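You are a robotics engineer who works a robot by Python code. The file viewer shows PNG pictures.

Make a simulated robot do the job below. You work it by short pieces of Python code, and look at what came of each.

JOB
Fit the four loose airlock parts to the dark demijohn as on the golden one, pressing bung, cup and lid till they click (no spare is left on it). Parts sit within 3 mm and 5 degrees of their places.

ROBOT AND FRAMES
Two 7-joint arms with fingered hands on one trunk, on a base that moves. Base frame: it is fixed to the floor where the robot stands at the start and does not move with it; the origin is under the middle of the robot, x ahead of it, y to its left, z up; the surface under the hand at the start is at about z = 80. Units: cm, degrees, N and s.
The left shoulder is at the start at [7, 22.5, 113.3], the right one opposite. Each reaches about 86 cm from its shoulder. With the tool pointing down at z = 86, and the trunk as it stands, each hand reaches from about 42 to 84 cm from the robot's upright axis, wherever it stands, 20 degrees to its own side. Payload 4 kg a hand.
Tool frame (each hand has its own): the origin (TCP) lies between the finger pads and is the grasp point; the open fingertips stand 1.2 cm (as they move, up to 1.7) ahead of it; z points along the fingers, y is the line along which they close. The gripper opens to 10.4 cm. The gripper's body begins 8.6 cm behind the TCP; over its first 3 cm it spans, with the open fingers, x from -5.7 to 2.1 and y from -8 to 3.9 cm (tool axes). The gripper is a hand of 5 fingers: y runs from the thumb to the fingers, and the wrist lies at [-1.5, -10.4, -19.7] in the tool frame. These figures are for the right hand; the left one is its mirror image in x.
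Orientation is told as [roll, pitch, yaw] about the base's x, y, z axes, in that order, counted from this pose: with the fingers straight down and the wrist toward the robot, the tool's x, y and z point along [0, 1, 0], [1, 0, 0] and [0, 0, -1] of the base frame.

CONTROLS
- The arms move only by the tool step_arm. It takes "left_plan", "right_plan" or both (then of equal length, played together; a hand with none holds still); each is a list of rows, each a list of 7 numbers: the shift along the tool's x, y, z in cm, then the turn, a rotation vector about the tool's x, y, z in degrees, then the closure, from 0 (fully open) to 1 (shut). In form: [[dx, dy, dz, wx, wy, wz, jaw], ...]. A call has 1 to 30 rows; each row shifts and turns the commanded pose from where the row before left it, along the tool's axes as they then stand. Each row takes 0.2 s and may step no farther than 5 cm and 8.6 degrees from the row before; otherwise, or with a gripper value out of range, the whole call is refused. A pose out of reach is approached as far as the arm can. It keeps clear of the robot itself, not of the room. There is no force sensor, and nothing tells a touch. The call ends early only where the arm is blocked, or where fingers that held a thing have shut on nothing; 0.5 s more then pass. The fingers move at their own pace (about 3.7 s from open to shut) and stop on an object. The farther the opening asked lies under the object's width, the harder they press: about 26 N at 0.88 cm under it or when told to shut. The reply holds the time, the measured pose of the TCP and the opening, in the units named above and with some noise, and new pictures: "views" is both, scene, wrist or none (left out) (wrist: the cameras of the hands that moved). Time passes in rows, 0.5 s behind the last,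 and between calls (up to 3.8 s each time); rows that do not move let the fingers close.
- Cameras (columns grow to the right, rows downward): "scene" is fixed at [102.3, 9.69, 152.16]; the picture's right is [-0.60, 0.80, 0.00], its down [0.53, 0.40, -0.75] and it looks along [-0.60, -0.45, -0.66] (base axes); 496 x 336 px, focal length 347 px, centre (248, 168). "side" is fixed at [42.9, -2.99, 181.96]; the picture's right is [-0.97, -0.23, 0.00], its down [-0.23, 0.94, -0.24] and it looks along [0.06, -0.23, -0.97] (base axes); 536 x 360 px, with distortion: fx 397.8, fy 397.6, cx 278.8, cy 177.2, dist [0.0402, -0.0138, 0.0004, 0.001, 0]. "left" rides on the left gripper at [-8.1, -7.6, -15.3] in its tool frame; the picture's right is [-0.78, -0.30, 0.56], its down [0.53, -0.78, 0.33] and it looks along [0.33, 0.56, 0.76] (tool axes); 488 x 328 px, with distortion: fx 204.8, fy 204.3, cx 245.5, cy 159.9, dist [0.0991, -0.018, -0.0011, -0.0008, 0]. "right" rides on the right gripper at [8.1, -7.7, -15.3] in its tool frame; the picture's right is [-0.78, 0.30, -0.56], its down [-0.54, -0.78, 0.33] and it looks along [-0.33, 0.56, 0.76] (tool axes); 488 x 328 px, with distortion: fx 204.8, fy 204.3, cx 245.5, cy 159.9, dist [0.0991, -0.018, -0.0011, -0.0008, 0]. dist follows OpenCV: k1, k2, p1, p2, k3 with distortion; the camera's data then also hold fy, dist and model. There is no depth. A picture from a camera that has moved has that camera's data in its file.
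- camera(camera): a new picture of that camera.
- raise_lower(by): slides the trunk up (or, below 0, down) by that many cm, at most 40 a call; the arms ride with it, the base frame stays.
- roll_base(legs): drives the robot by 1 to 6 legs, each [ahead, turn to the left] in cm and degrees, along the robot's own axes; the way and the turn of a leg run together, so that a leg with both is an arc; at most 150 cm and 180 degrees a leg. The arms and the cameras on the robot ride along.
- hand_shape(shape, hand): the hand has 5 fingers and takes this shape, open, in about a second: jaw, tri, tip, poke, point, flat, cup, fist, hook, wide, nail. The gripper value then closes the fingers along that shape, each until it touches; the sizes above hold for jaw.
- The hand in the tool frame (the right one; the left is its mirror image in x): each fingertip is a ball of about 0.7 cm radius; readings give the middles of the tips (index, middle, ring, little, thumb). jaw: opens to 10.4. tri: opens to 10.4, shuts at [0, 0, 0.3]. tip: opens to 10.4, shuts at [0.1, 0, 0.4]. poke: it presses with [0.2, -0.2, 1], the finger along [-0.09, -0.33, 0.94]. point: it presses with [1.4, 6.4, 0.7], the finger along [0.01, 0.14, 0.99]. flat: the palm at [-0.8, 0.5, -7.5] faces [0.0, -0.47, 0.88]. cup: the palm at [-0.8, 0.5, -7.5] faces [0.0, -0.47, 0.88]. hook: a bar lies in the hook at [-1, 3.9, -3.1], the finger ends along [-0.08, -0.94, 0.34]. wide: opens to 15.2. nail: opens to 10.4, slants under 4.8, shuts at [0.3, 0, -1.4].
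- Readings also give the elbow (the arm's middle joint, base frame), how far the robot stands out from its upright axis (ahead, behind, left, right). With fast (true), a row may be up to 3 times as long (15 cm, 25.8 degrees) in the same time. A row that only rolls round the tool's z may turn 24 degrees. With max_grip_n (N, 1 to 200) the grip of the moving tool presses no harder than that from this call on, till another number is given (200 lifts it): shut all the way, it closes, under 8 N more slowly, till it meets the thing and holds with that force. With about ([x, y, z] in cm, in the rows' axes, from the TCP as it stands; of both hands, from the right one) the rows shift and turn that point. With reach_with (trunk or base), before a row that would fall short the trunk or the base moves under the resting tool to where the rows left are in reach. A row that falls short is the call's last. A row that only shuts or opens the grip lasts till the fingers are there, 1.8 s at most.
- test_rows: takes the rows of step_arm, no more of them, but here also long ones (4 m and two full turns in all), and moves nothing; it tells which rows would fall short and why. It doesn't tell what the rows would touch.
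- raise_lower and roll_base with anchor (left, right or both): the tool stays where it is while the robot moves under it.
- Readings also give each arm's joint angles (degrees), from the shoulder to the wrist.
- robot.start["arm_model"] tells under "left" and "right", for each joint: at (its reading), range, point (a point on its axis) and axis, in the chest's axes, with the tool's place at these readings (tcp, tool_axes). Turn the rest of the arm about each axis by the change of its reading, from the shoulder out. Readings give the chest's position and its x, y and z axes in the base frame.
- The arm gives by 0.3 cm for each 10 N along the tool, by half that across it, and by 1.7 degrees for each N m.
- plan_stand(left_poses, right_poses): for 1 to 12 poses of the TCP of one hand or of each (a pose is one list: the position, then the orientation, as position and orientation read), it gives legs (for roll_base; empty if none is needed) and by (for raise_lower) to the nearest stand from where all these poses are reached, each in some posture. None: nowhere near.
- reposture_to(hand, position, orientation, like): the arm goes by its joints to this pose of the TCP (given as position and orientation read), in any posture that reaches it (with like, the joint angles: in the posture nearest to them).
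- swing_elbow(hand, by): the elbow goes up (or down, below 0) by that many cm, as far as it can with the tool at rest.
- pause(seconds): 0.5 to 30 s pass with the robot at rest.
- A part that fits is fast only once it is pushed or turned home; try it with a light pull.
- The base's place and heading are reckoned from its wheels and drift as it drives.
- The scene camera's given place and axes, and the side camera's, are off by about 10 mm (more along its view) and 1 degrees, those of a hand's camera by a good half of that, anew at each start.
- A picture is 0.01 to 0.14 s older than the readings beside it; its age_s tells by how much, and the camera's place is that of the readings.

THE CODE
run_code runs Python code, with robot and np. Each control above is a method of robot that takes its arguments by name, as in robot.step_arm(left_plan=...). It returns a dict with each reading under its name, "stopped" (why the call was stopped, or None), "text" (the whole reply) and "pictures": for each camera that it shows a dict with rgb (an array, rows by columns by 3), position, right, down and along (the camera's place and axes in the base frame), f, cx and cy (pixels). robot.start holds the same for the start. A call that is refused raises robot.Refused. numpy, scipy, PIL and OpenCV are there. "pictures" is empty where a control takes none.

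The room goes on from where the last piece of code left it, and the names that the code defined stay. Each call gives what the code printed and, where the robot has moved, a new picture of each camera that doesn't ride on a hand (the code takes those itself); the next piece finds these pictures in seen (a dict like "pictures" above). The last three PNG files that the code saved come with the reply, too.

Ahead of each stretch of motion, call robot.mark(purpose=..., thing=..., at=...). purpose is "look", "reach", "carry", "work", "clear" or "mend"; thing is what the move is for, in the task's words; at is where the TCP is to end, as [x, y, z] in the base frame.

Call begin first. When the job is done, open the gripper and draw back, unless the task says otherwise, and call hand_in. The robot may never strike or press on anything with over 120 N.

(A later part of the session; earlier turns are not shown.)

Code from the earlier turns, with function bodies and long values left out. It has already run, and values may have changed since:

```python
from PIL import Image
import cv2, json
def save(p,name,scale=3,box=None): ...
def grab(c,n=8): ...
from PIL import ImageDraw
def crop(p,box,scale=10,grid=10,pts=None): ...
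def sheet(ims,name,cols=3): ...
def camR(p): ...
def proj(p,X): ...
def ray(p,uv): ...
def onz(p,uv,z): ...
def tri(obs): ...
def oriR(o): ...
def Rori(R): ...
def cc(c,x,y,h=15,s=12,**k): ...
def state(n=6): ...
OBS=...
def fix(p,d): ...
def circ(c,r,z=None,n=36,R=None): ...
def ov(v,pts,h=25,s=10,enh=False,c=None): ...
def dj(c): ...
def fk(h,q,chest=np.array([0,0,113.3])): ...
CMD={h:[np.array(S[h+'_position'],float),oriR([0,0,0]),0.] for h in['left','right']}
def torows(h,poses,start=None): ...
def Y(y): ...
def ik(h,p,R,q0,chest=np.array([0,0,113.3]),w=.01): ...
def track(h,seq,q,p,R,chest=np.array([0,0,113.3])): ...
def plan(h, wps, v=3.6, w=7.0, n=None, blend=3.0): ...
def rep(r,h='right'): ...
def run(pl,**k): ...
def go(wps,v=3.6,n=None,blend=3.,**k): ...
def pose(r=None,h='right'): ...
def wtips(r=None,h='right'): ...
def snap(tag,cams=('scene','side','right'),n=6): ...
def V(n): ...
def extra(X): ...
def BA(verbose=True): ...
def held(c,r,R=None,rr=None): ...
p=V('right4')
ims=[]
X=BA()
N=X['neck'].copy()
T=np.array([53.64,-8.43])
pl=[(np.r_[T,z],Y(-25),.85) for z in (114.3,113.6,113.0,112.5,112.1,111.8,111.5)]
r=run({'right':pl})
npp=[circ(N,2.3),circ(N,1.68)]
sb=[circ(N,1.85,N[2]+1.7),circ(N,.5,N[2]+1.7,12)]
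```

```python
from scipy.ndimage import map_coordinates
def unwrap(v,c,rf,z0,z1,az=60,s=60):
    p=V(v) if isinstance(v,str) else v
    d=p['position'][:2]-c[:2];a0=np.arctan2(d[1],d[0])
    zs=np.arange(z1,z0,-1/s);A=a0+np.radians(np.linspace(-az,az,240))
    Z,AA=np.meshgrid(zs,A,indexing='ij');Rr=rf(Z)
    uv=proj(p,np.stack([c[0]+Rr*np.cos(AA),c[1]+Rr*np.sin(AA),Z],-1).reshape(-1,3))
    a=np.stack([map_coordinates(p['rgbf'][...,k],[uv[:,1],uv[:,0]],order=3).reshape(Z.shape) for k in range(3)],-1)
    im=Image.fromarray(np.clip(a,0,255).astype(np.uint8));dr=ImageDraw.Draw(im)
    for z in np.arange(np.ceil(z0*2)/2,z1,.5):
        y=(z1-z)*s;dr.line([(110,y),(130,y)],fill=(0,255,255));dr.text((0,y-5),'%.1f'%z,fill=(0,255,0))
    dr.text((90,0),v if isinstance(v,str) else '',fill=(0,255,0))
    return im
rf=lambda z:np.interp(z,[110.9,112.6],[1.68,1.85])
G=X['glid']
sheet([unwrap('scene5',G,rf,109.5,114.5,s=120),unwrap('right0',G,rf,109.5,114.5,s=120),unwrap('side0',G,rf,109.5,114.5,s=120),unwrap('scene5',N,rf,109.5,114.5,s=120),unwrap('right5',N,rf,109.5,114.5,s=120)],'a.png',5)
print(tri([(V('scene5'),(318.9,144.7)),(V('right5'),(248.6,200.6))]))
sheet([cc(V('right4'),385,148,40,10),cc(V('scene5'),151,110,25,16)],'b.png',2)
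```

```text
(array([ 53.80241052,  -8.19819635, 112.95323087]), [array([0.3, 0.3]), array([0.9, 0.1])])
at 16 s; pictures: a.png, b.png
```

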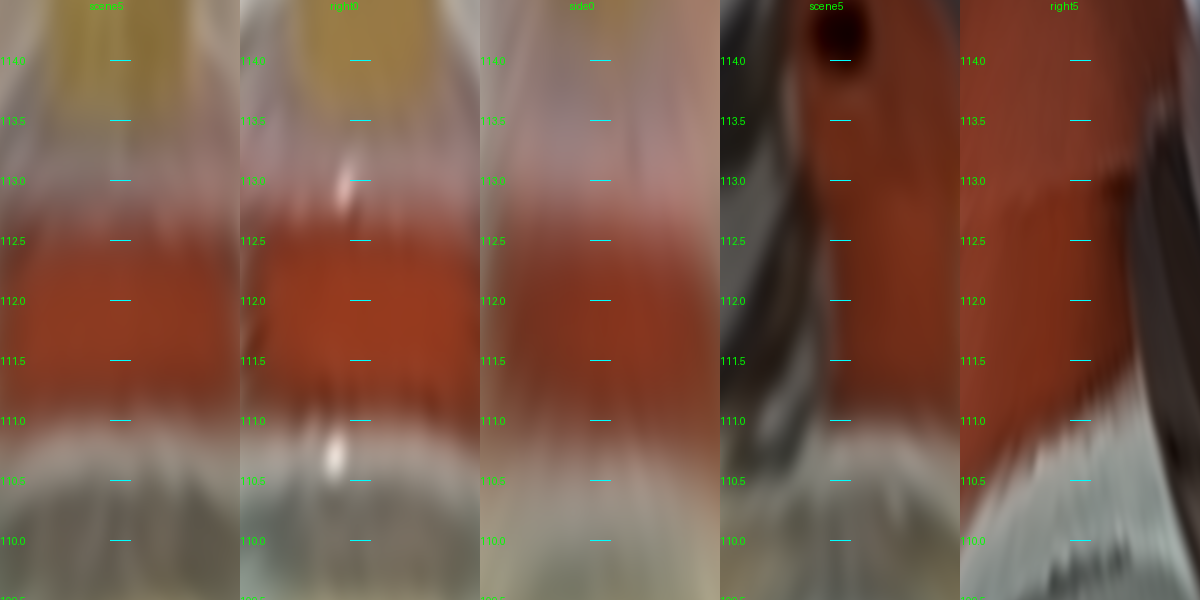

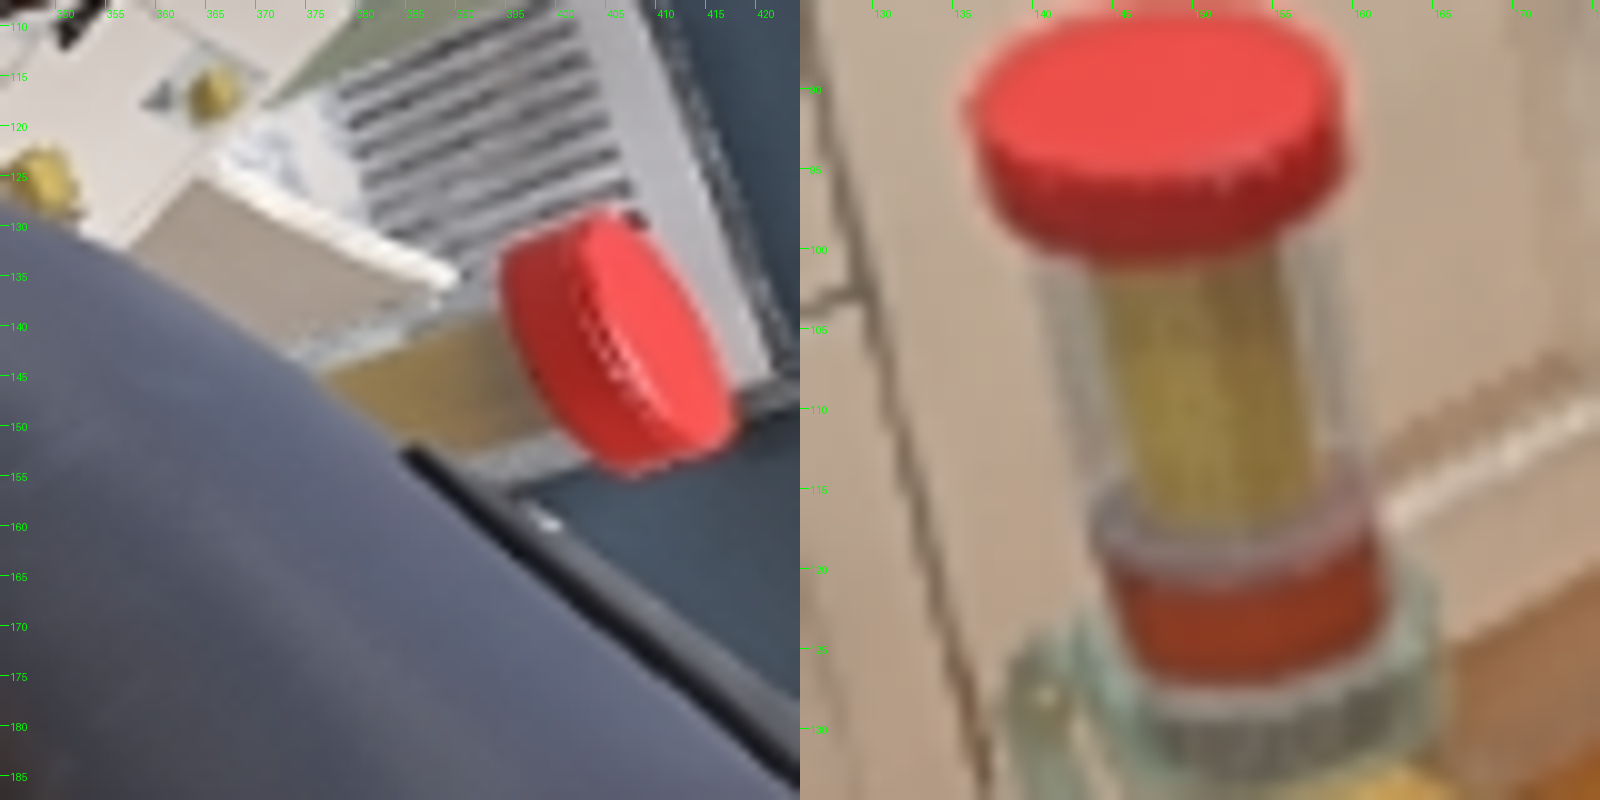

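```python
robot.mark(purpose='work',thing='bung',at=[*T,112.8])
R_=Y(-25)
pl=[(np.r_[T,112.2],R_,.85),(np.r_[T,112.2],R_,.58),(np.r_[T,113.3],R_,.58),(np.r_[T,114.5],R_,.6),(np.r_[T,114.5],R_,1.)]+[(np.r_[T,z],R_,1.) for z in(114.2,113.9,113.6,113.3,113.0,112.8)]
r=run({'right':pl});print(r['right_fingertips'])
snap('6')
sb=[circ(N,1.85,112.55),circ(N,.5,112.55,12)]
sheet([ov('right6',sb+npp,40,10),ov('scene6',sb+npp+[wtips()[[0,1,4]]],25,16)],'b.png',2)
sheet([unwrap('scene6',G,rf,109.5,114.5,s=120),unwrap('scene5',N,rf,109.5,114.5,s=120),unwrap('scene6',N,rf,109.5,114.5,s=120),unwrap('right5',N,rf,109.5,114.5,s=120),unwrap('right6',N,rf,109.5,114.5,s=120)],'a.png',5)
```

```text
t 20.9 stop None right [53.52, -8.45, 113.75] [0.7, -0.6, -25.1] w 0.0 err [-0.12 -0.02  0.95] q [121.4, 24.9, -93.6, 98.6, 82.0, -99.4, 94.5] elb [33.25, -34.68, 129.47]
[[0.8, 0.08, 0.41], [-0.84, 0.12, 0.28], [-2.52, -0.61, -6.39], [-3.61, -0.52, -6.94], [-0.05, -0.3, 0.01]]
at 21 s; pictures: scene, side, b.png, a.png
```

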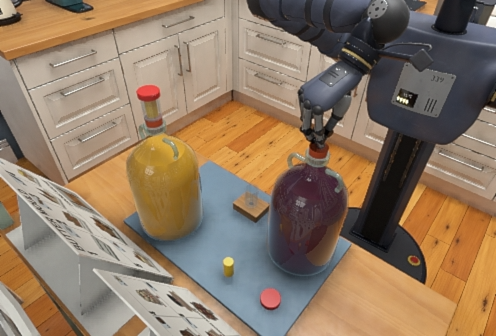

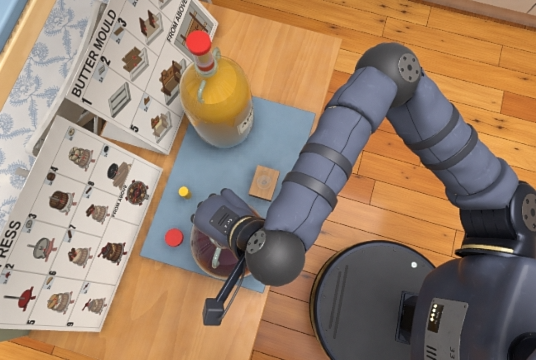

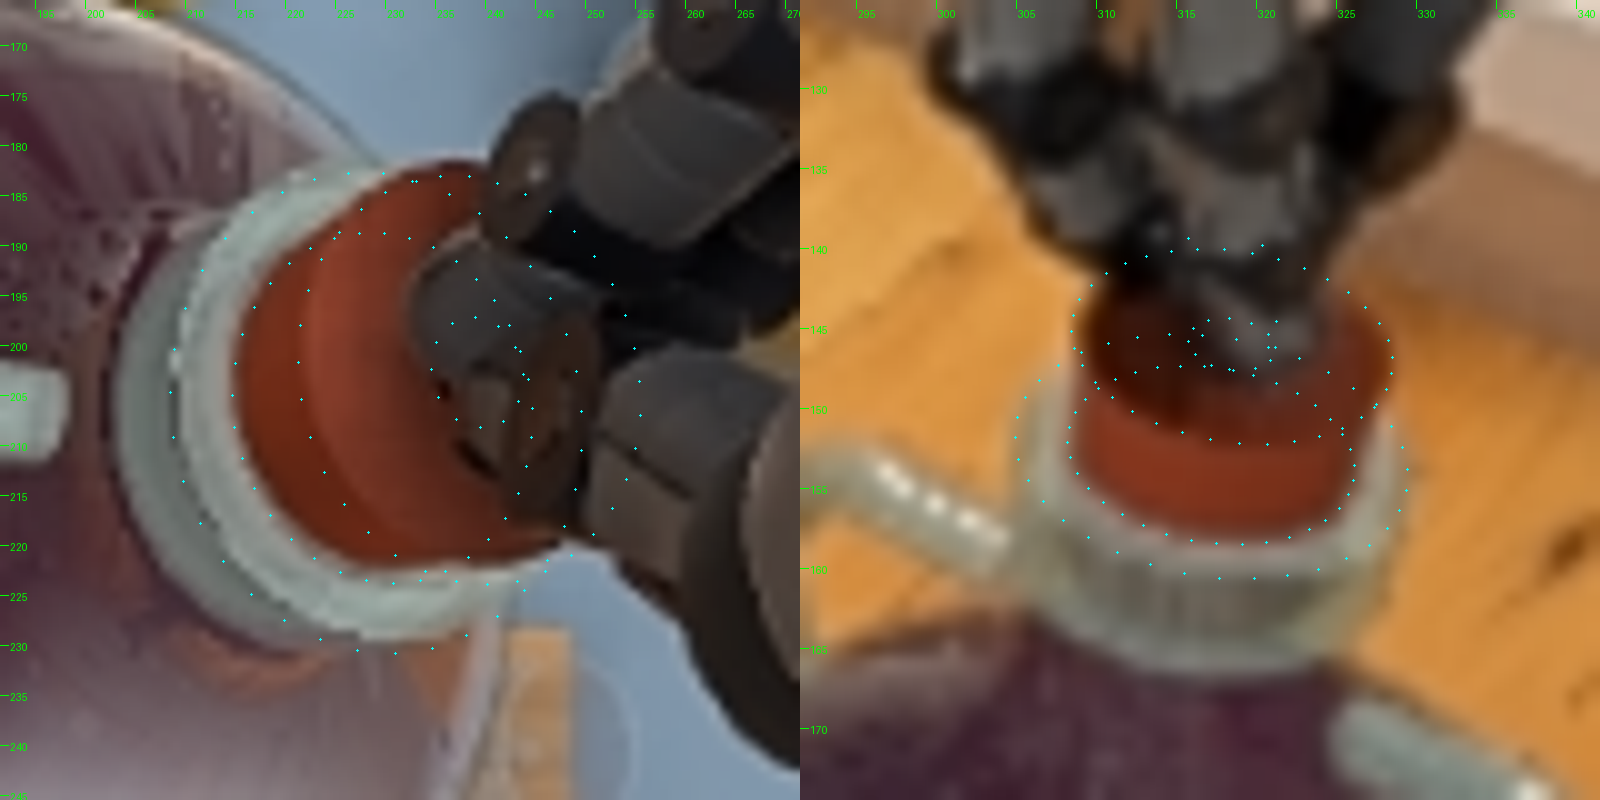

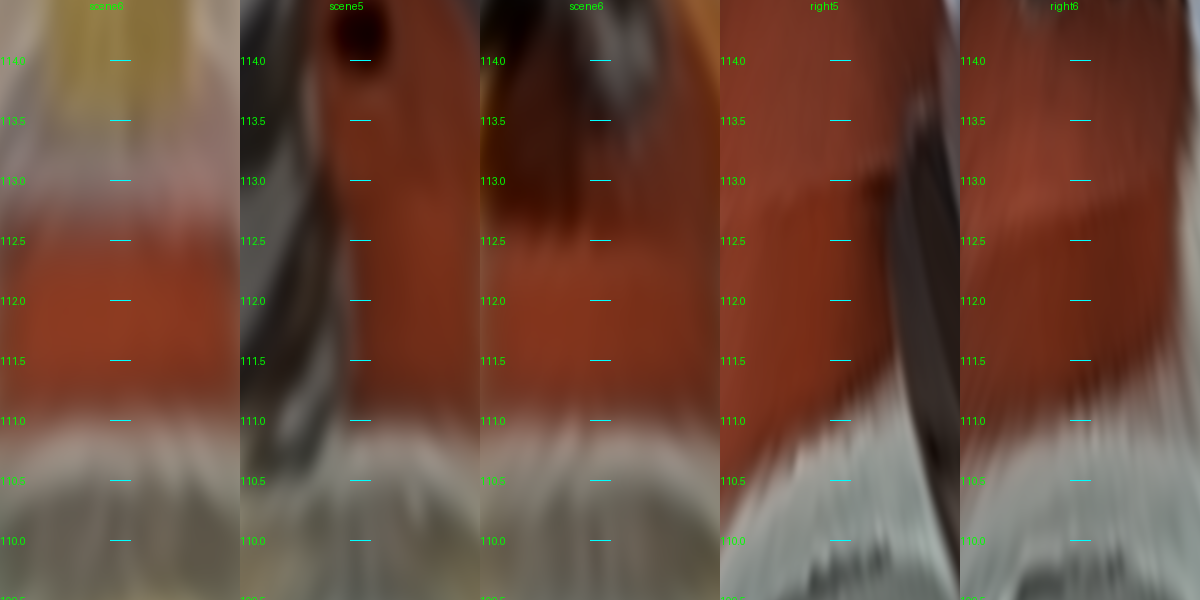

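```python
robot.mark(purpose='work',thing='bung',at=[*T,112.9])
T2=np.array([53.64,-8.38])
pl=[(np.r_[T,113.6],R_,1.),(np.r_[T,114.2],R_,1.),(np.r_[T,114.2],R_,.55),(np.r_[T2,113.3],R_,.55),(np.r_[T2,112.4],R_,.57),(np.r_[T2,112.4],R_,.85),(np.r_[T2,112.4],R_,.85),(np.r_[T2,112.65],R_,.85),(np.r_[T2,112.9],R_,.85)]
r=run({'right':pl},max_grip_n=4);print(r['right_fingertips'])
snap('7')
sheet([ov('right7',sb+npp,40,10),ov('scene7',sb+npp+[wtips()[[0,1,4]]],25,16)],'b.png',2)
sheet([unwrap('scene6',G,rf,109.5,114.5,s=120),unwrap('scene6',N,rf,109.5,114.5,s=120),unwrap('scene7',N,rf,109.5,114.5,s=120),unwrap('right6',N,rf,109.5,114.5,s=120),unwrap('right7',N,rf,109.5,114.5,s=120)],'a.png',5)
```

```text
t 24.7 stop None right [53.82, -8.46, 112.74] [0.0, 0.0, -24.9] w 2.84 err [ 0.18 -0.08 -0.16] q [120.4, 24.8, -93.5, 98.9, 81.8, -99.6, 94.5] elb [33.66, -34.44, 128.84]
[[0.94, 2.22, 0.4], [-0.95, 2.07, 0.36], [-2.52, -0.64, -6.09], [-3.73, -0.71, -6.68], [-0.03, -2.38, 0.34]]
at 25 s; pictures: scene, side, b.png, a.png
```

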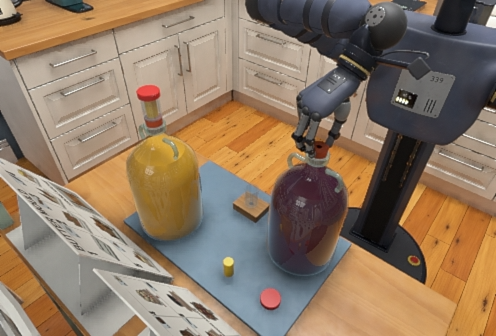

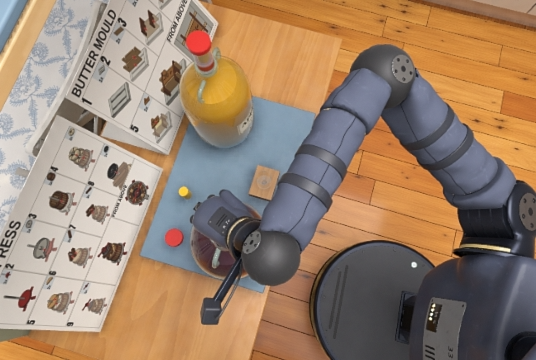

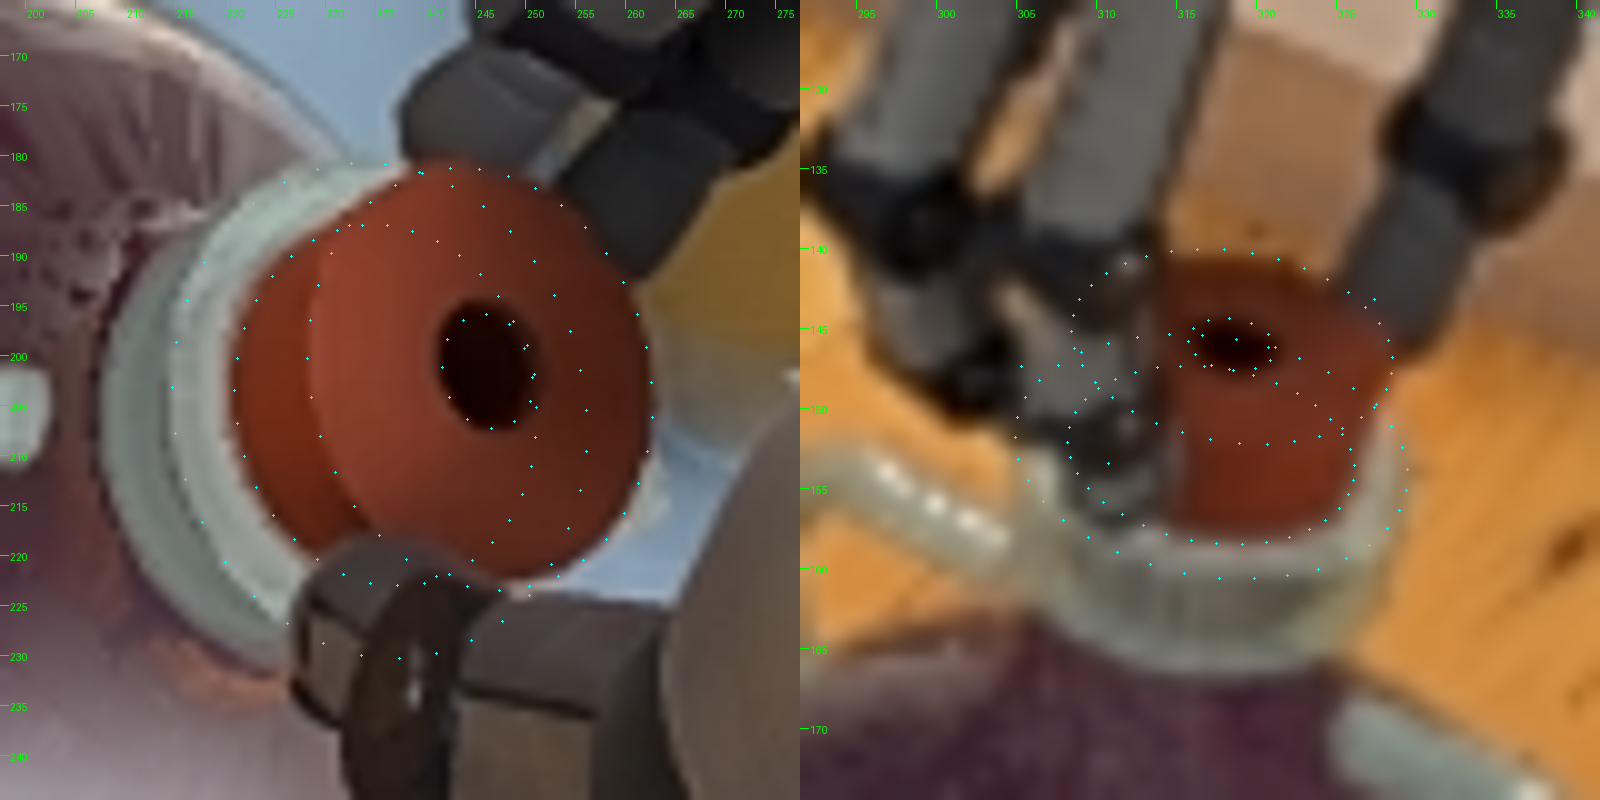

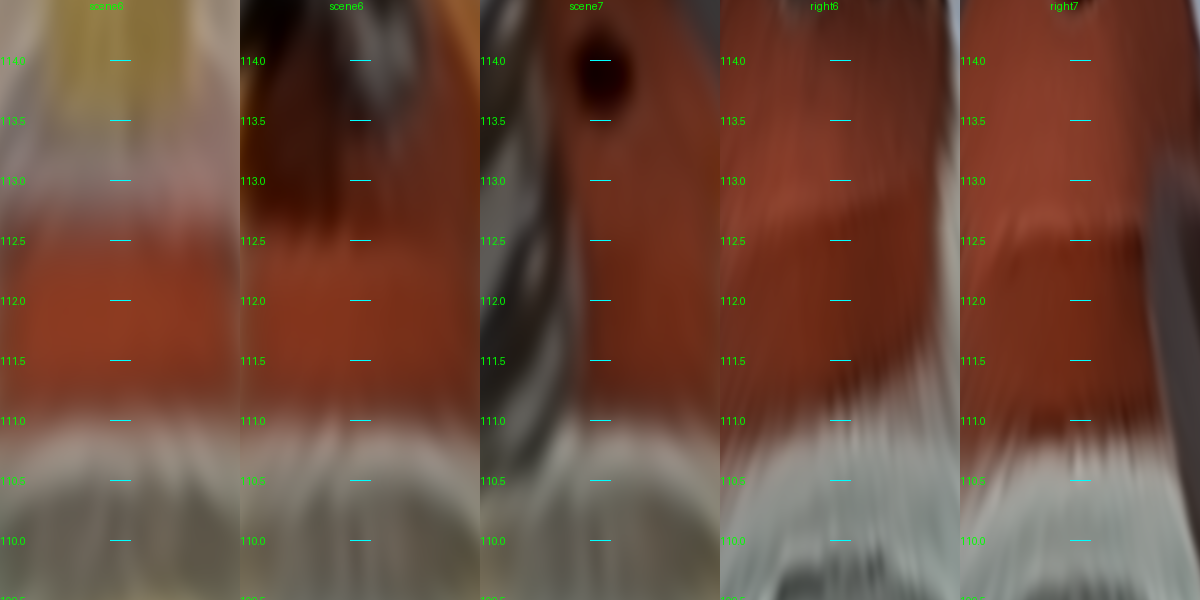

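```python
OBS['bung3']={'right7':(246.1,201.0),'scene7':(318.6,146.1)}
C=X['hole'].copy()
robot.mark(purpose='clear',thing='bung',at=[*T2,112.8])
r=run({'right':[(np.r_[T2,112.8],R_,.75),(np.r_[T2,112.8],R_,.5)]},max_grip_n=26)
robot.mark(purpose='reach',thing='cup',at=[C[0],C[1],91.5])
r=go([((53.64,-8.4,116.2),R_,.47),((C[0],C[1],114),Y(5),.45),((C[0],C[1],91.5),Y(5),.45)],blend=1.2)
snap('8')
cp=[circ(C,1.8),circ(C,1.8,C[2]+5.7),circ(C,.5,n=12)]
save(V('right8'),'a.png',2)
sheet([ov('right8',cp,40,10,2),ov('scene8',cp+[wtips()[[0,1,4]]],25,16)],'b.png',2)
sheet([ov('side8',sb+npp,25,16),ov('scene8',sb+npp,25,16)],'c.png',2)
```

```text
t 26.3 stop None right [53.7, -8.4, 112.88] [0.1, -0.1, -24.9] w 5.21 err [ 0.06 -0.02  0.08] q [120.5, 24.8, -93.4, 98.9, 81.7, -99.6, 94.5] elb [33.66, -34.44, 128.84]
t 29.5 stop None right [50.57, -25.33, 91.51] [-0.2, 0.1, 5.1] w 5.66 err [-0.06 -0.11  0.01] q [95.9, 67.0, -101.4, 123.5, 56.7, -62.8, 60.8] elb [21.7, -51.88, 114.59]
at 30 s; pictures: scene, side, a.png, b.png, c.png
```

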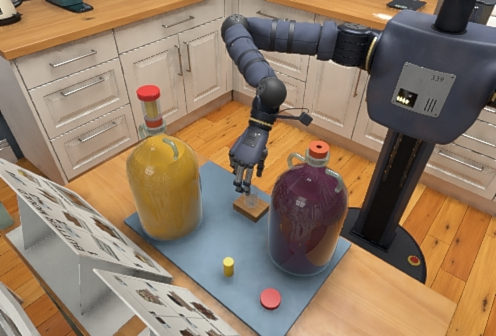

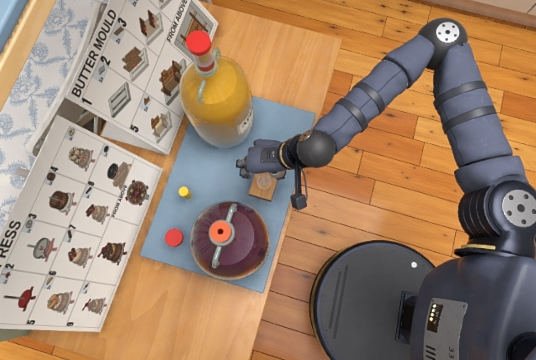

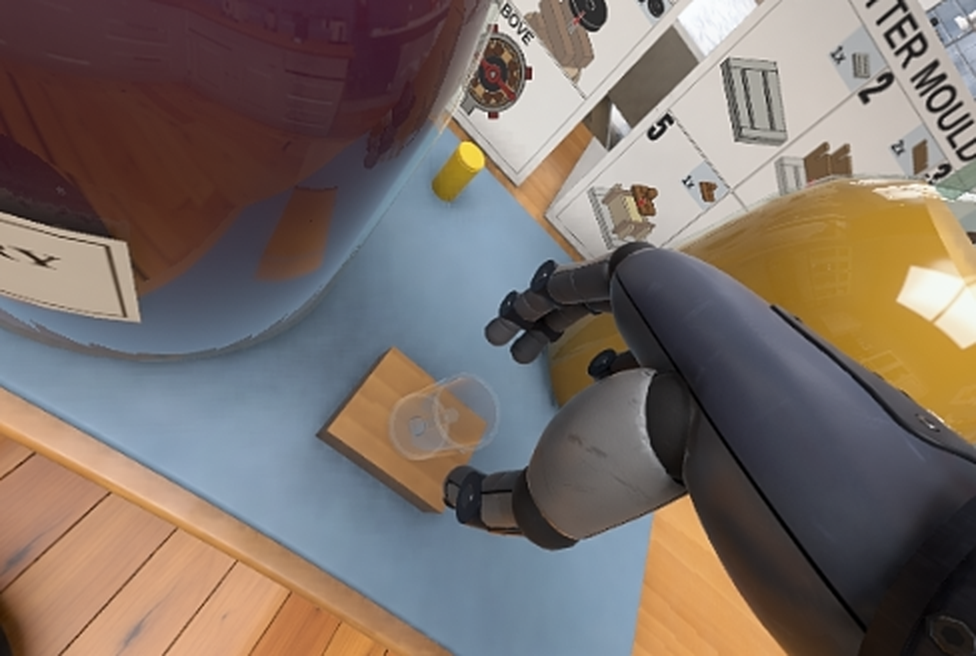

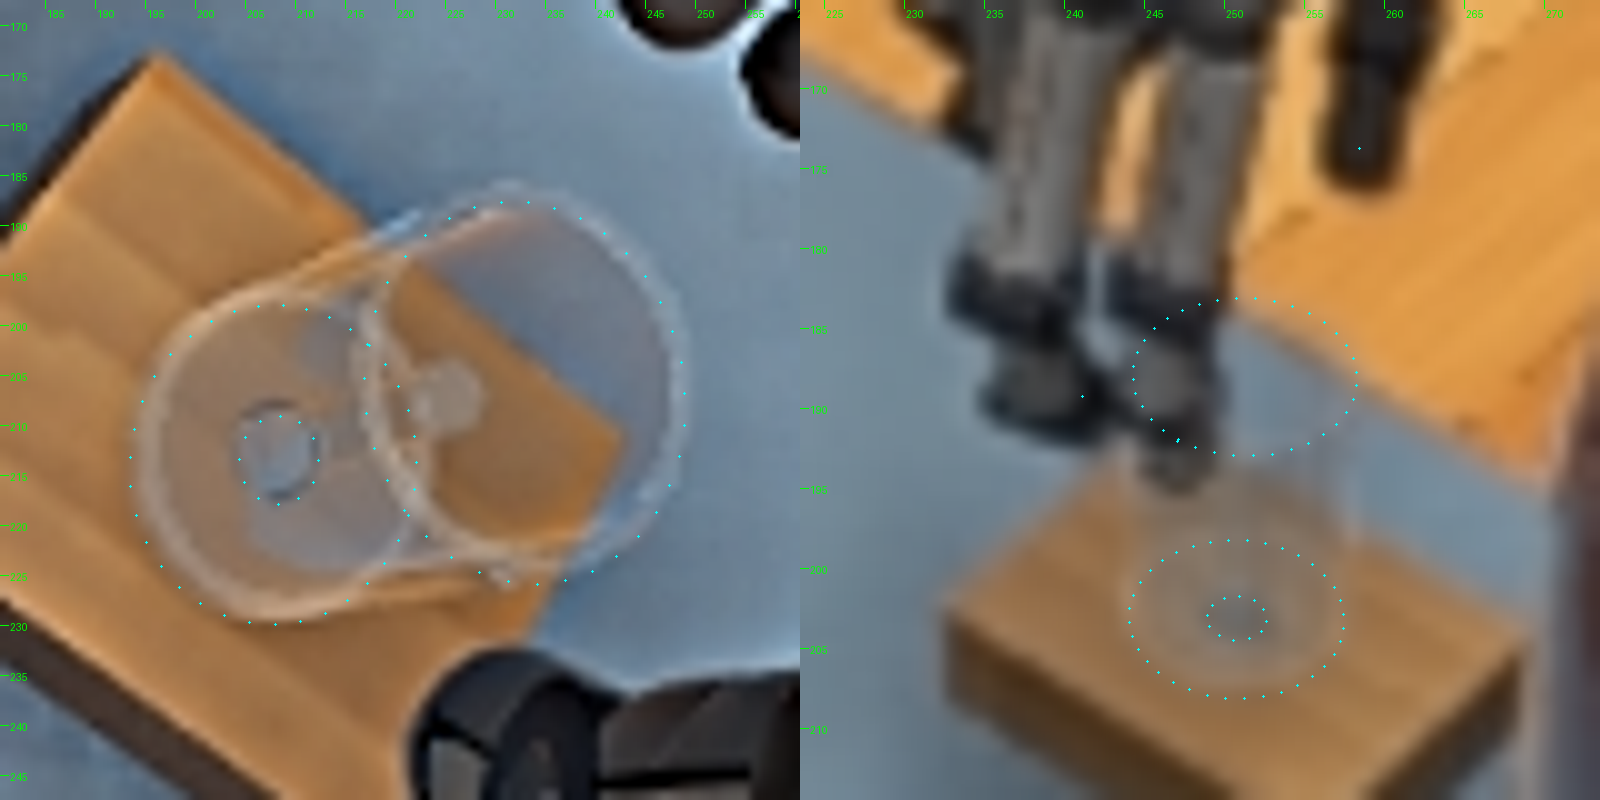

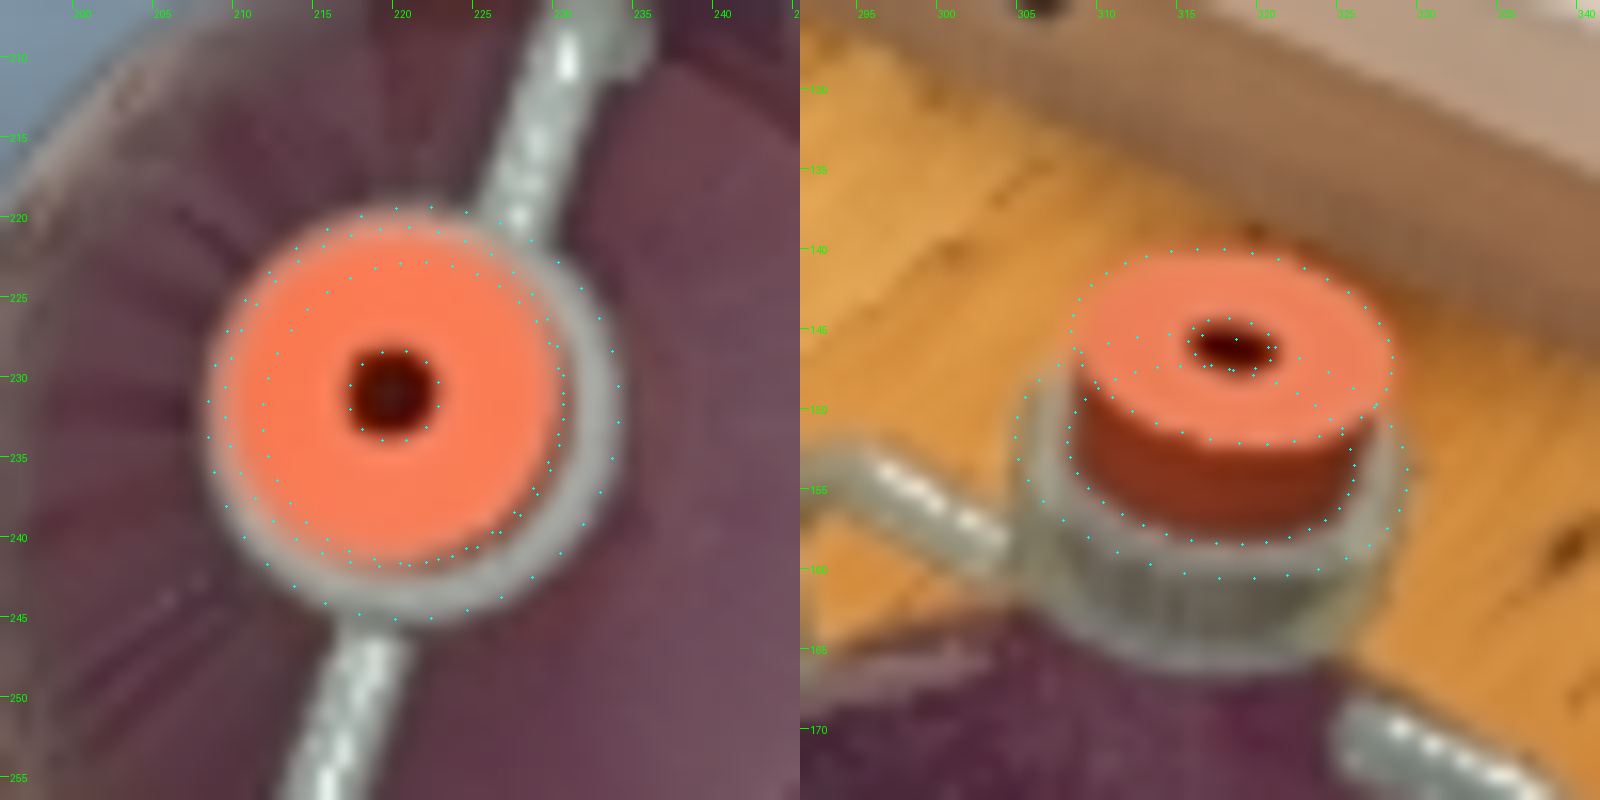

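```python
OBS['bung3'].update({'side8':(219.9,231.0),'scene8':(318.5,146.2)})
OBS['hole']['right8']=(208.3,212.4);OBS['wB']['right8']=(196.2,172.3)
g=np.array([50.67,-25.2,87.2])
robot.mark(purpose='reach',thing='cup',at=list(g))
pl=plan('right',[(g,Y(5),.47)],n=4)+[(g,Y(5),.82),(g,Y(5),.82)]
r=run({'right':pl},max_grip_n=22);print(r['right_fingertips'])
snap('9')
cp=[circ(C,1.8),circ(C,1.8,C[2]+5.7),circ(C,.5,n=12),circ(C,.42,C[2]+4.1,n=12)]
sheet([ov('right9',cp,40,10,2),ov('scene9',cp+[wtips()[[0,1,4]]],25,16,2)],'b.png',2)
```

```text
t 32.1 stop None right [50.83, -25.24, 87.23] [-0.2, 0.1, 5.0] w 2.73 err [ 0.16 -0.04  0.03] q [90.0, 66.0, -103.0, 122.2, 49.4, -59.1, 64.3] elb [22.33, -51.84, 113.26]
[[1.0, 2.08, 0.33], [-0.78, 2.09, 0.4], [-2.48, -0.71, -6.11], [-3.63, -0.7, -6.64], [-0.04, -2.26, 0.29]]
at 32 s; pictures: scene, side, b.png
```

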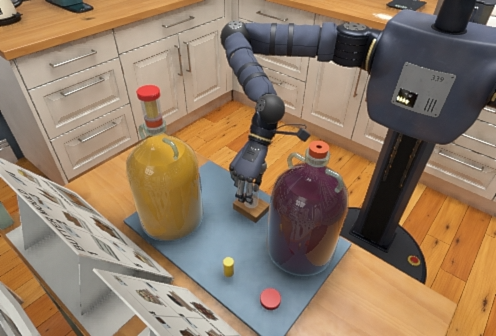

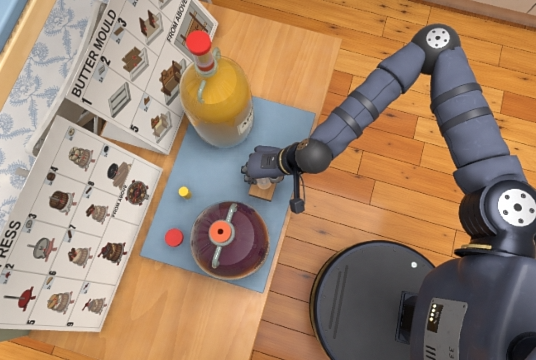

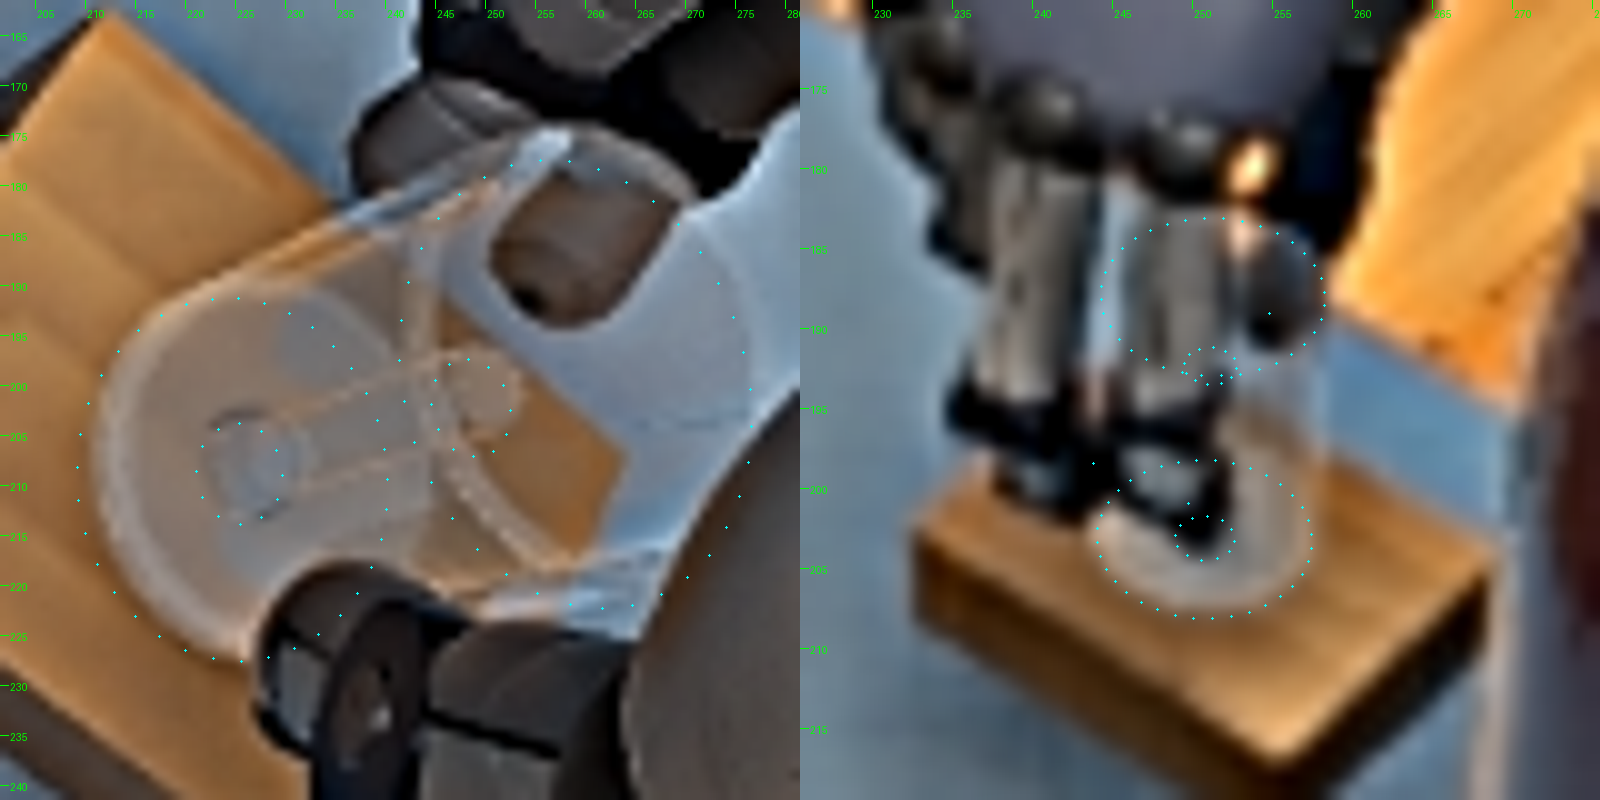

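```python
T=np.array([53.63,-8.42])
robot.mark(purpose='carry',thing='cup',at=[*T,119.5])
r=go([((g[0],g[1],120.6),Y(5),.82),((*T,120.8),Y(-25),.82),((*T,119.5),Y(-25),.82)],blend=2.5,v=3.2);print(r['right_fingertips'])
snap('10',n=12)
hc=[held((.1,0,3.78),1.8),held((.1,0,-1.92),1.8),held((.1,0,6.0),.45)[::3]]
sheet([ov('right10',hc+sb,40,10,2),ov('scene10',hc+sb,28,14,2)],'b.png',2)
def en(v,k=3,s=3):
    p=dict(V(v));a=p['rgbf']; b=cv2.GaussianBlur(a,(0,0),s); p['rgb']=np.clip(b+(a-b)*k,0,255).astype(np.uint8);return p
sheet([cc(V('right10'),238,203,40,10),cc(V('scene10'),322,131,28,14)],'a.png',2)
```

```text
t 36.4 stop None right [53.63, -8.47, 119.58] [-0.1, -0.1, -25.0] w 2.74 err [ 0.   -0.05  0.08] q [127.2, 22.7, -92.3, 90.6, 86.9, -102.3, 87.5] elb [31.88, -33.31, 132.08]
[[0.92, 2.1, 0.41], [-0.78, 2.09, 0.4], [-2.56, -0.33, -6.56], [-3.61, -0.51, -7.05], [0.17, -2.37, 0.36]]
at 36 s; pictures: scene, side, b.png, a.png
```

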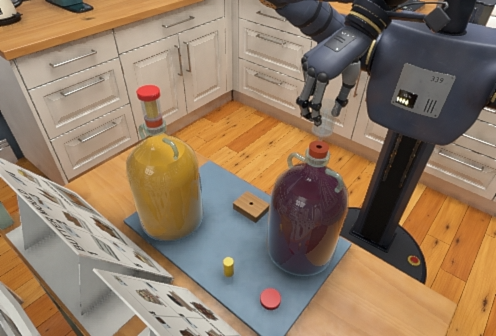

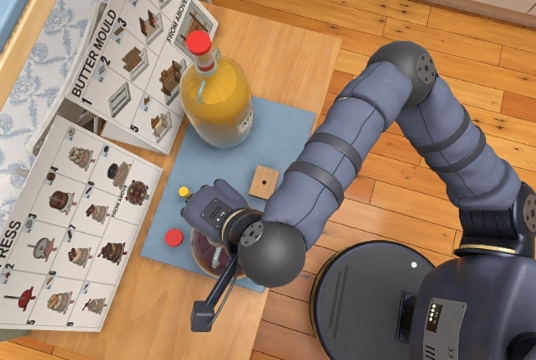

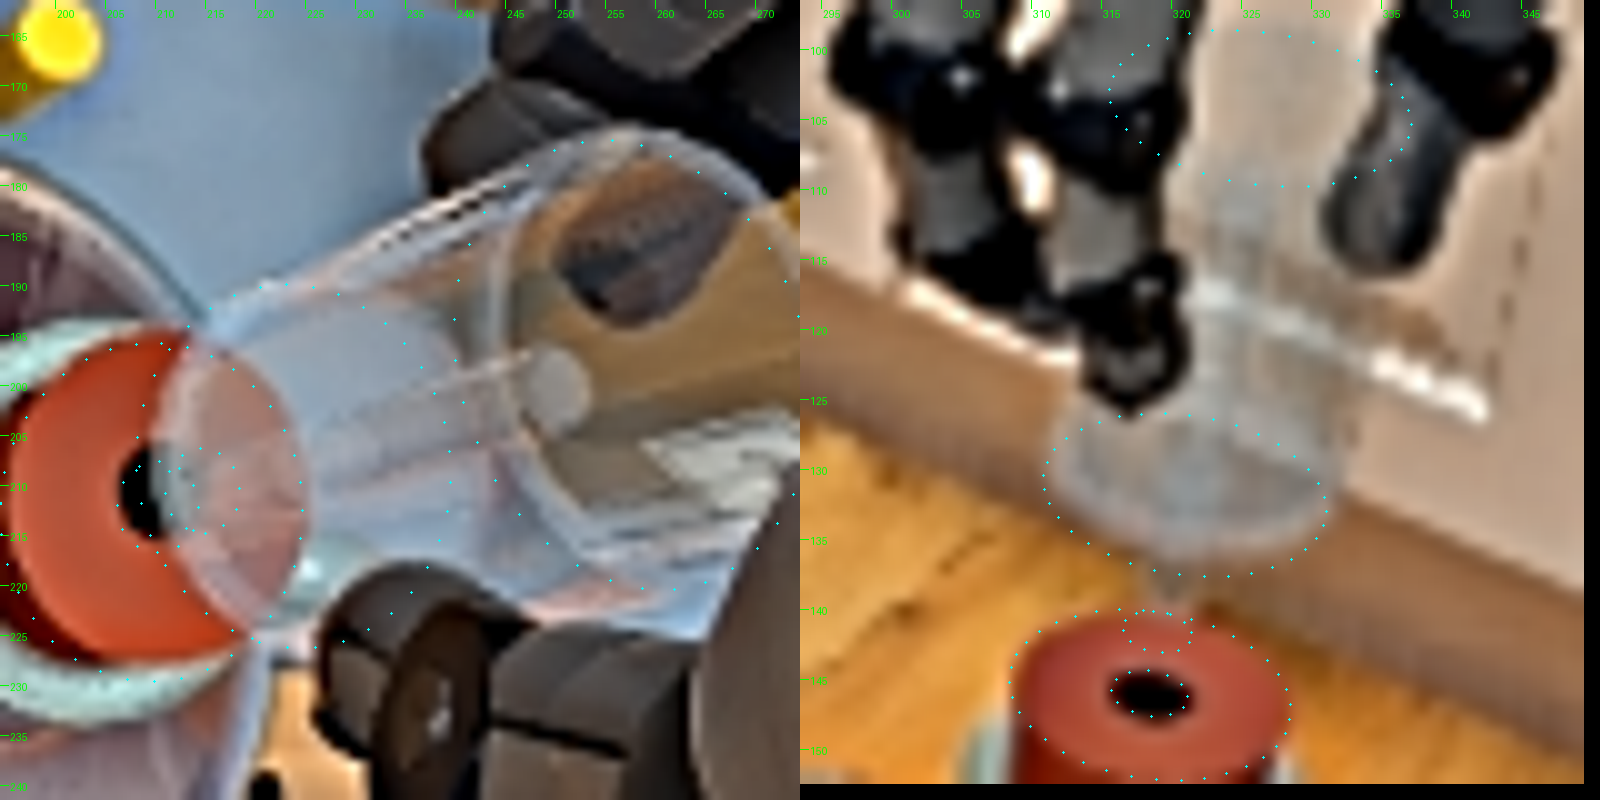

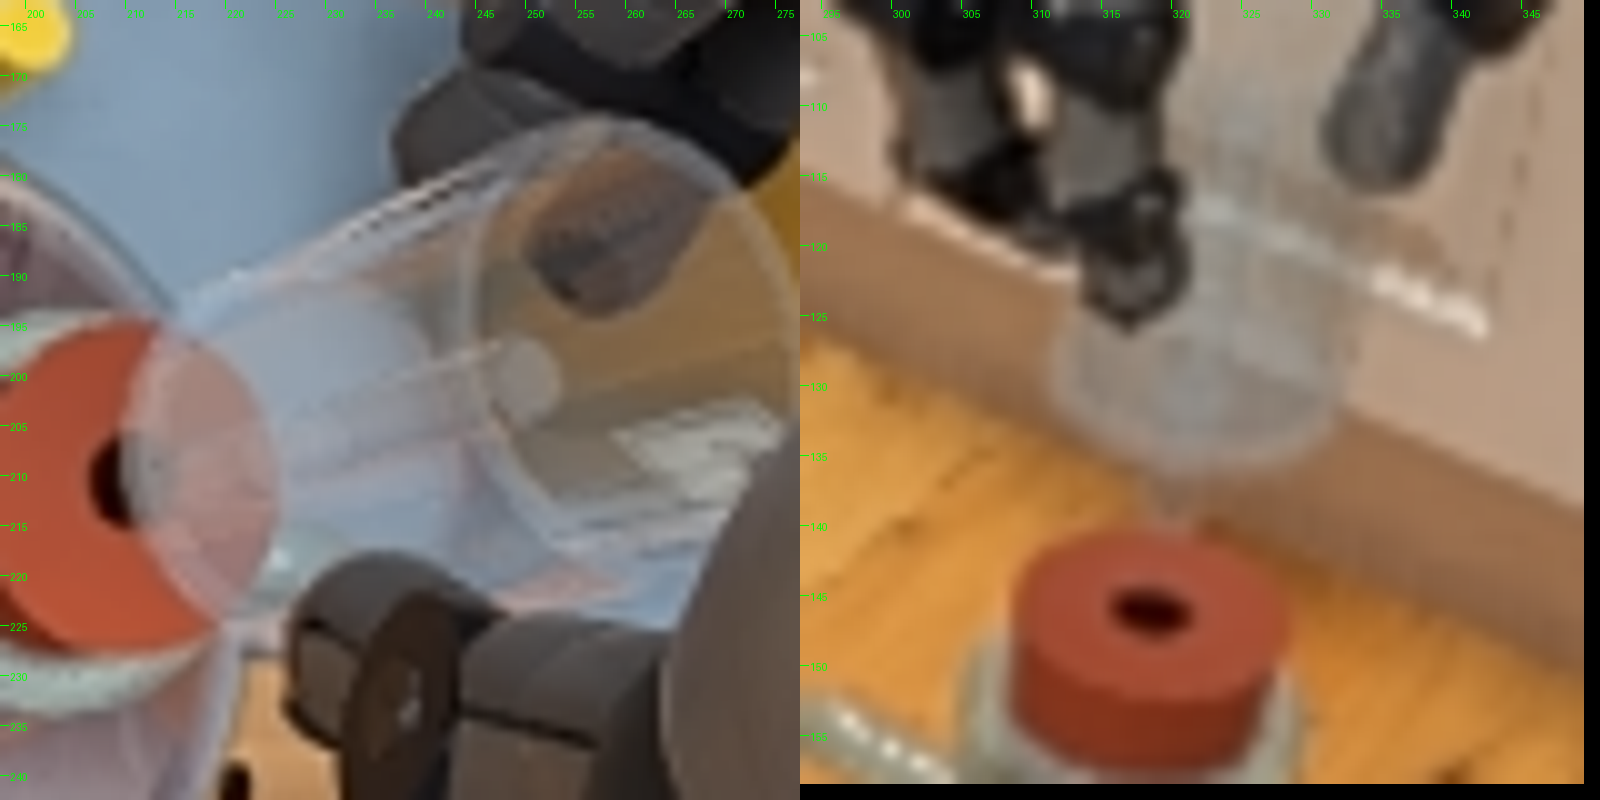

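```python
OBS['bung3']['right10']=(210.3,210.6)
OBS['cb10']={'right10':(226.0,208.0),'scene10':(321.3,130.8)}
OBS['ct10']={'right10':(249.8,200.3),'scene10':(324.8,110.6)}
OBS['bell']['right10']=(199.6,165.3)
X=BA(False)
for k in['neck','bung3','cb10','ct10']:print(k,X[k].round(2),[ (proj(V(v),X[k])[0]-uv).round(1) for v,uv in OBS[k].items()])
ax=X['ct10']-X['cb10'];ax/=np.linalg.norm(ax);print(ax)
cb=X['cb10']
hc=[circ(cb,1.8),circ(cb+5.6*ax,1.8),circ(cb-2.1*ax,.42,n=12),circ(X['bung3'],.5,n=12),circ(X['bung3'],1.85)]
sheet([ov('right10',hc,44,9,1.5),ov('scene10',hc,28,14,1.5)],'b.png',2)
```

```text
neck [ 53.65  -8.31 110.93] [array([0.2, 0.2]), array([ 0. , -0.1]), array([ 0.1, -0. ])]
bung3 [ 53.72  -8.32 112.6 ] [array([ 0., -0.]), array([-0.1,  0. ]), array([-0. ,  0.1]), array([-0. , -0.1]), array([-0.1,  0.1])]
cb10 [ 53.53  -8.46 115.95] [array([-0.2, -0. ]), array([-0.2, -0.2])]
ct10 [ 53.58  -8.45 120.15] [array([0., 0.]), array([0.1, 0.1])]
[0.01071152 0.00029205 0.99994259]
at 36 s; pictures: b.png
```

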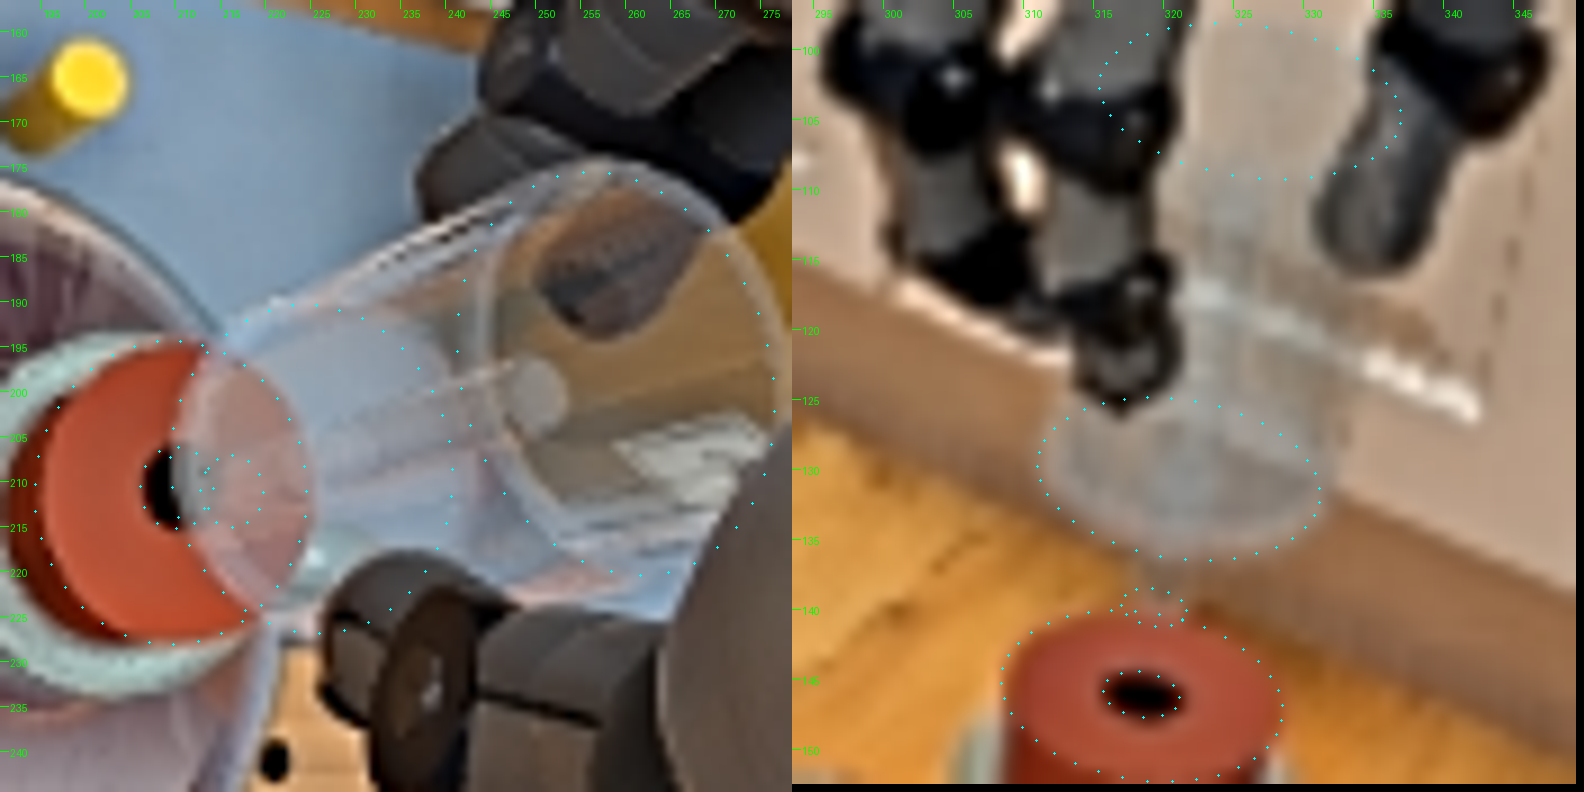

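```python
T=np.array([53.63+.14,-8.42+.09])
robot.mark(purpose='carry',thing='cup',at=[*T,117.6])
r=run({'right':[(np.r_[T,z],R_,.82) for z in(119.1,118.6,118.2,117.9,117.6)]});print(r['right_fingertips'])
snap('11',n=10)
B=X['bung3'];cb=np.r_[B[:2],115.95-1.9]
hc=[circ(cb,1.8),circ(cb+[0,0,5.6],1.8),circ(cb+[0,0,4.2],.4,n=12),circ(B,.5,n=12),circ(B,1.85)]
sheet([ov('right11',hc,44,9,1.5),ov('scene11',hc,28,14,1.5)],'b.png',2)
```

```text
t 37.7 stop None right [53.85, -8.35, 117.6] [-0.1, -0.1, -24.9] w 2.74 err [ 0.08 -0.02  0.  ] q [125.4, 23.1, -92.9, 92.8, 85.6, -101.2, 89.4] elb [32.87, -33.46, 131.42]
[[0.92, 2.1, 0.41], [-0.78, 2.09, 0.4], [-2.56, -0.33, -6.56], [-3.61, -0.51, -7.05], [0.17, -2.37, 0.36]]
at 38 s; pictures: scene, side, b.png
```

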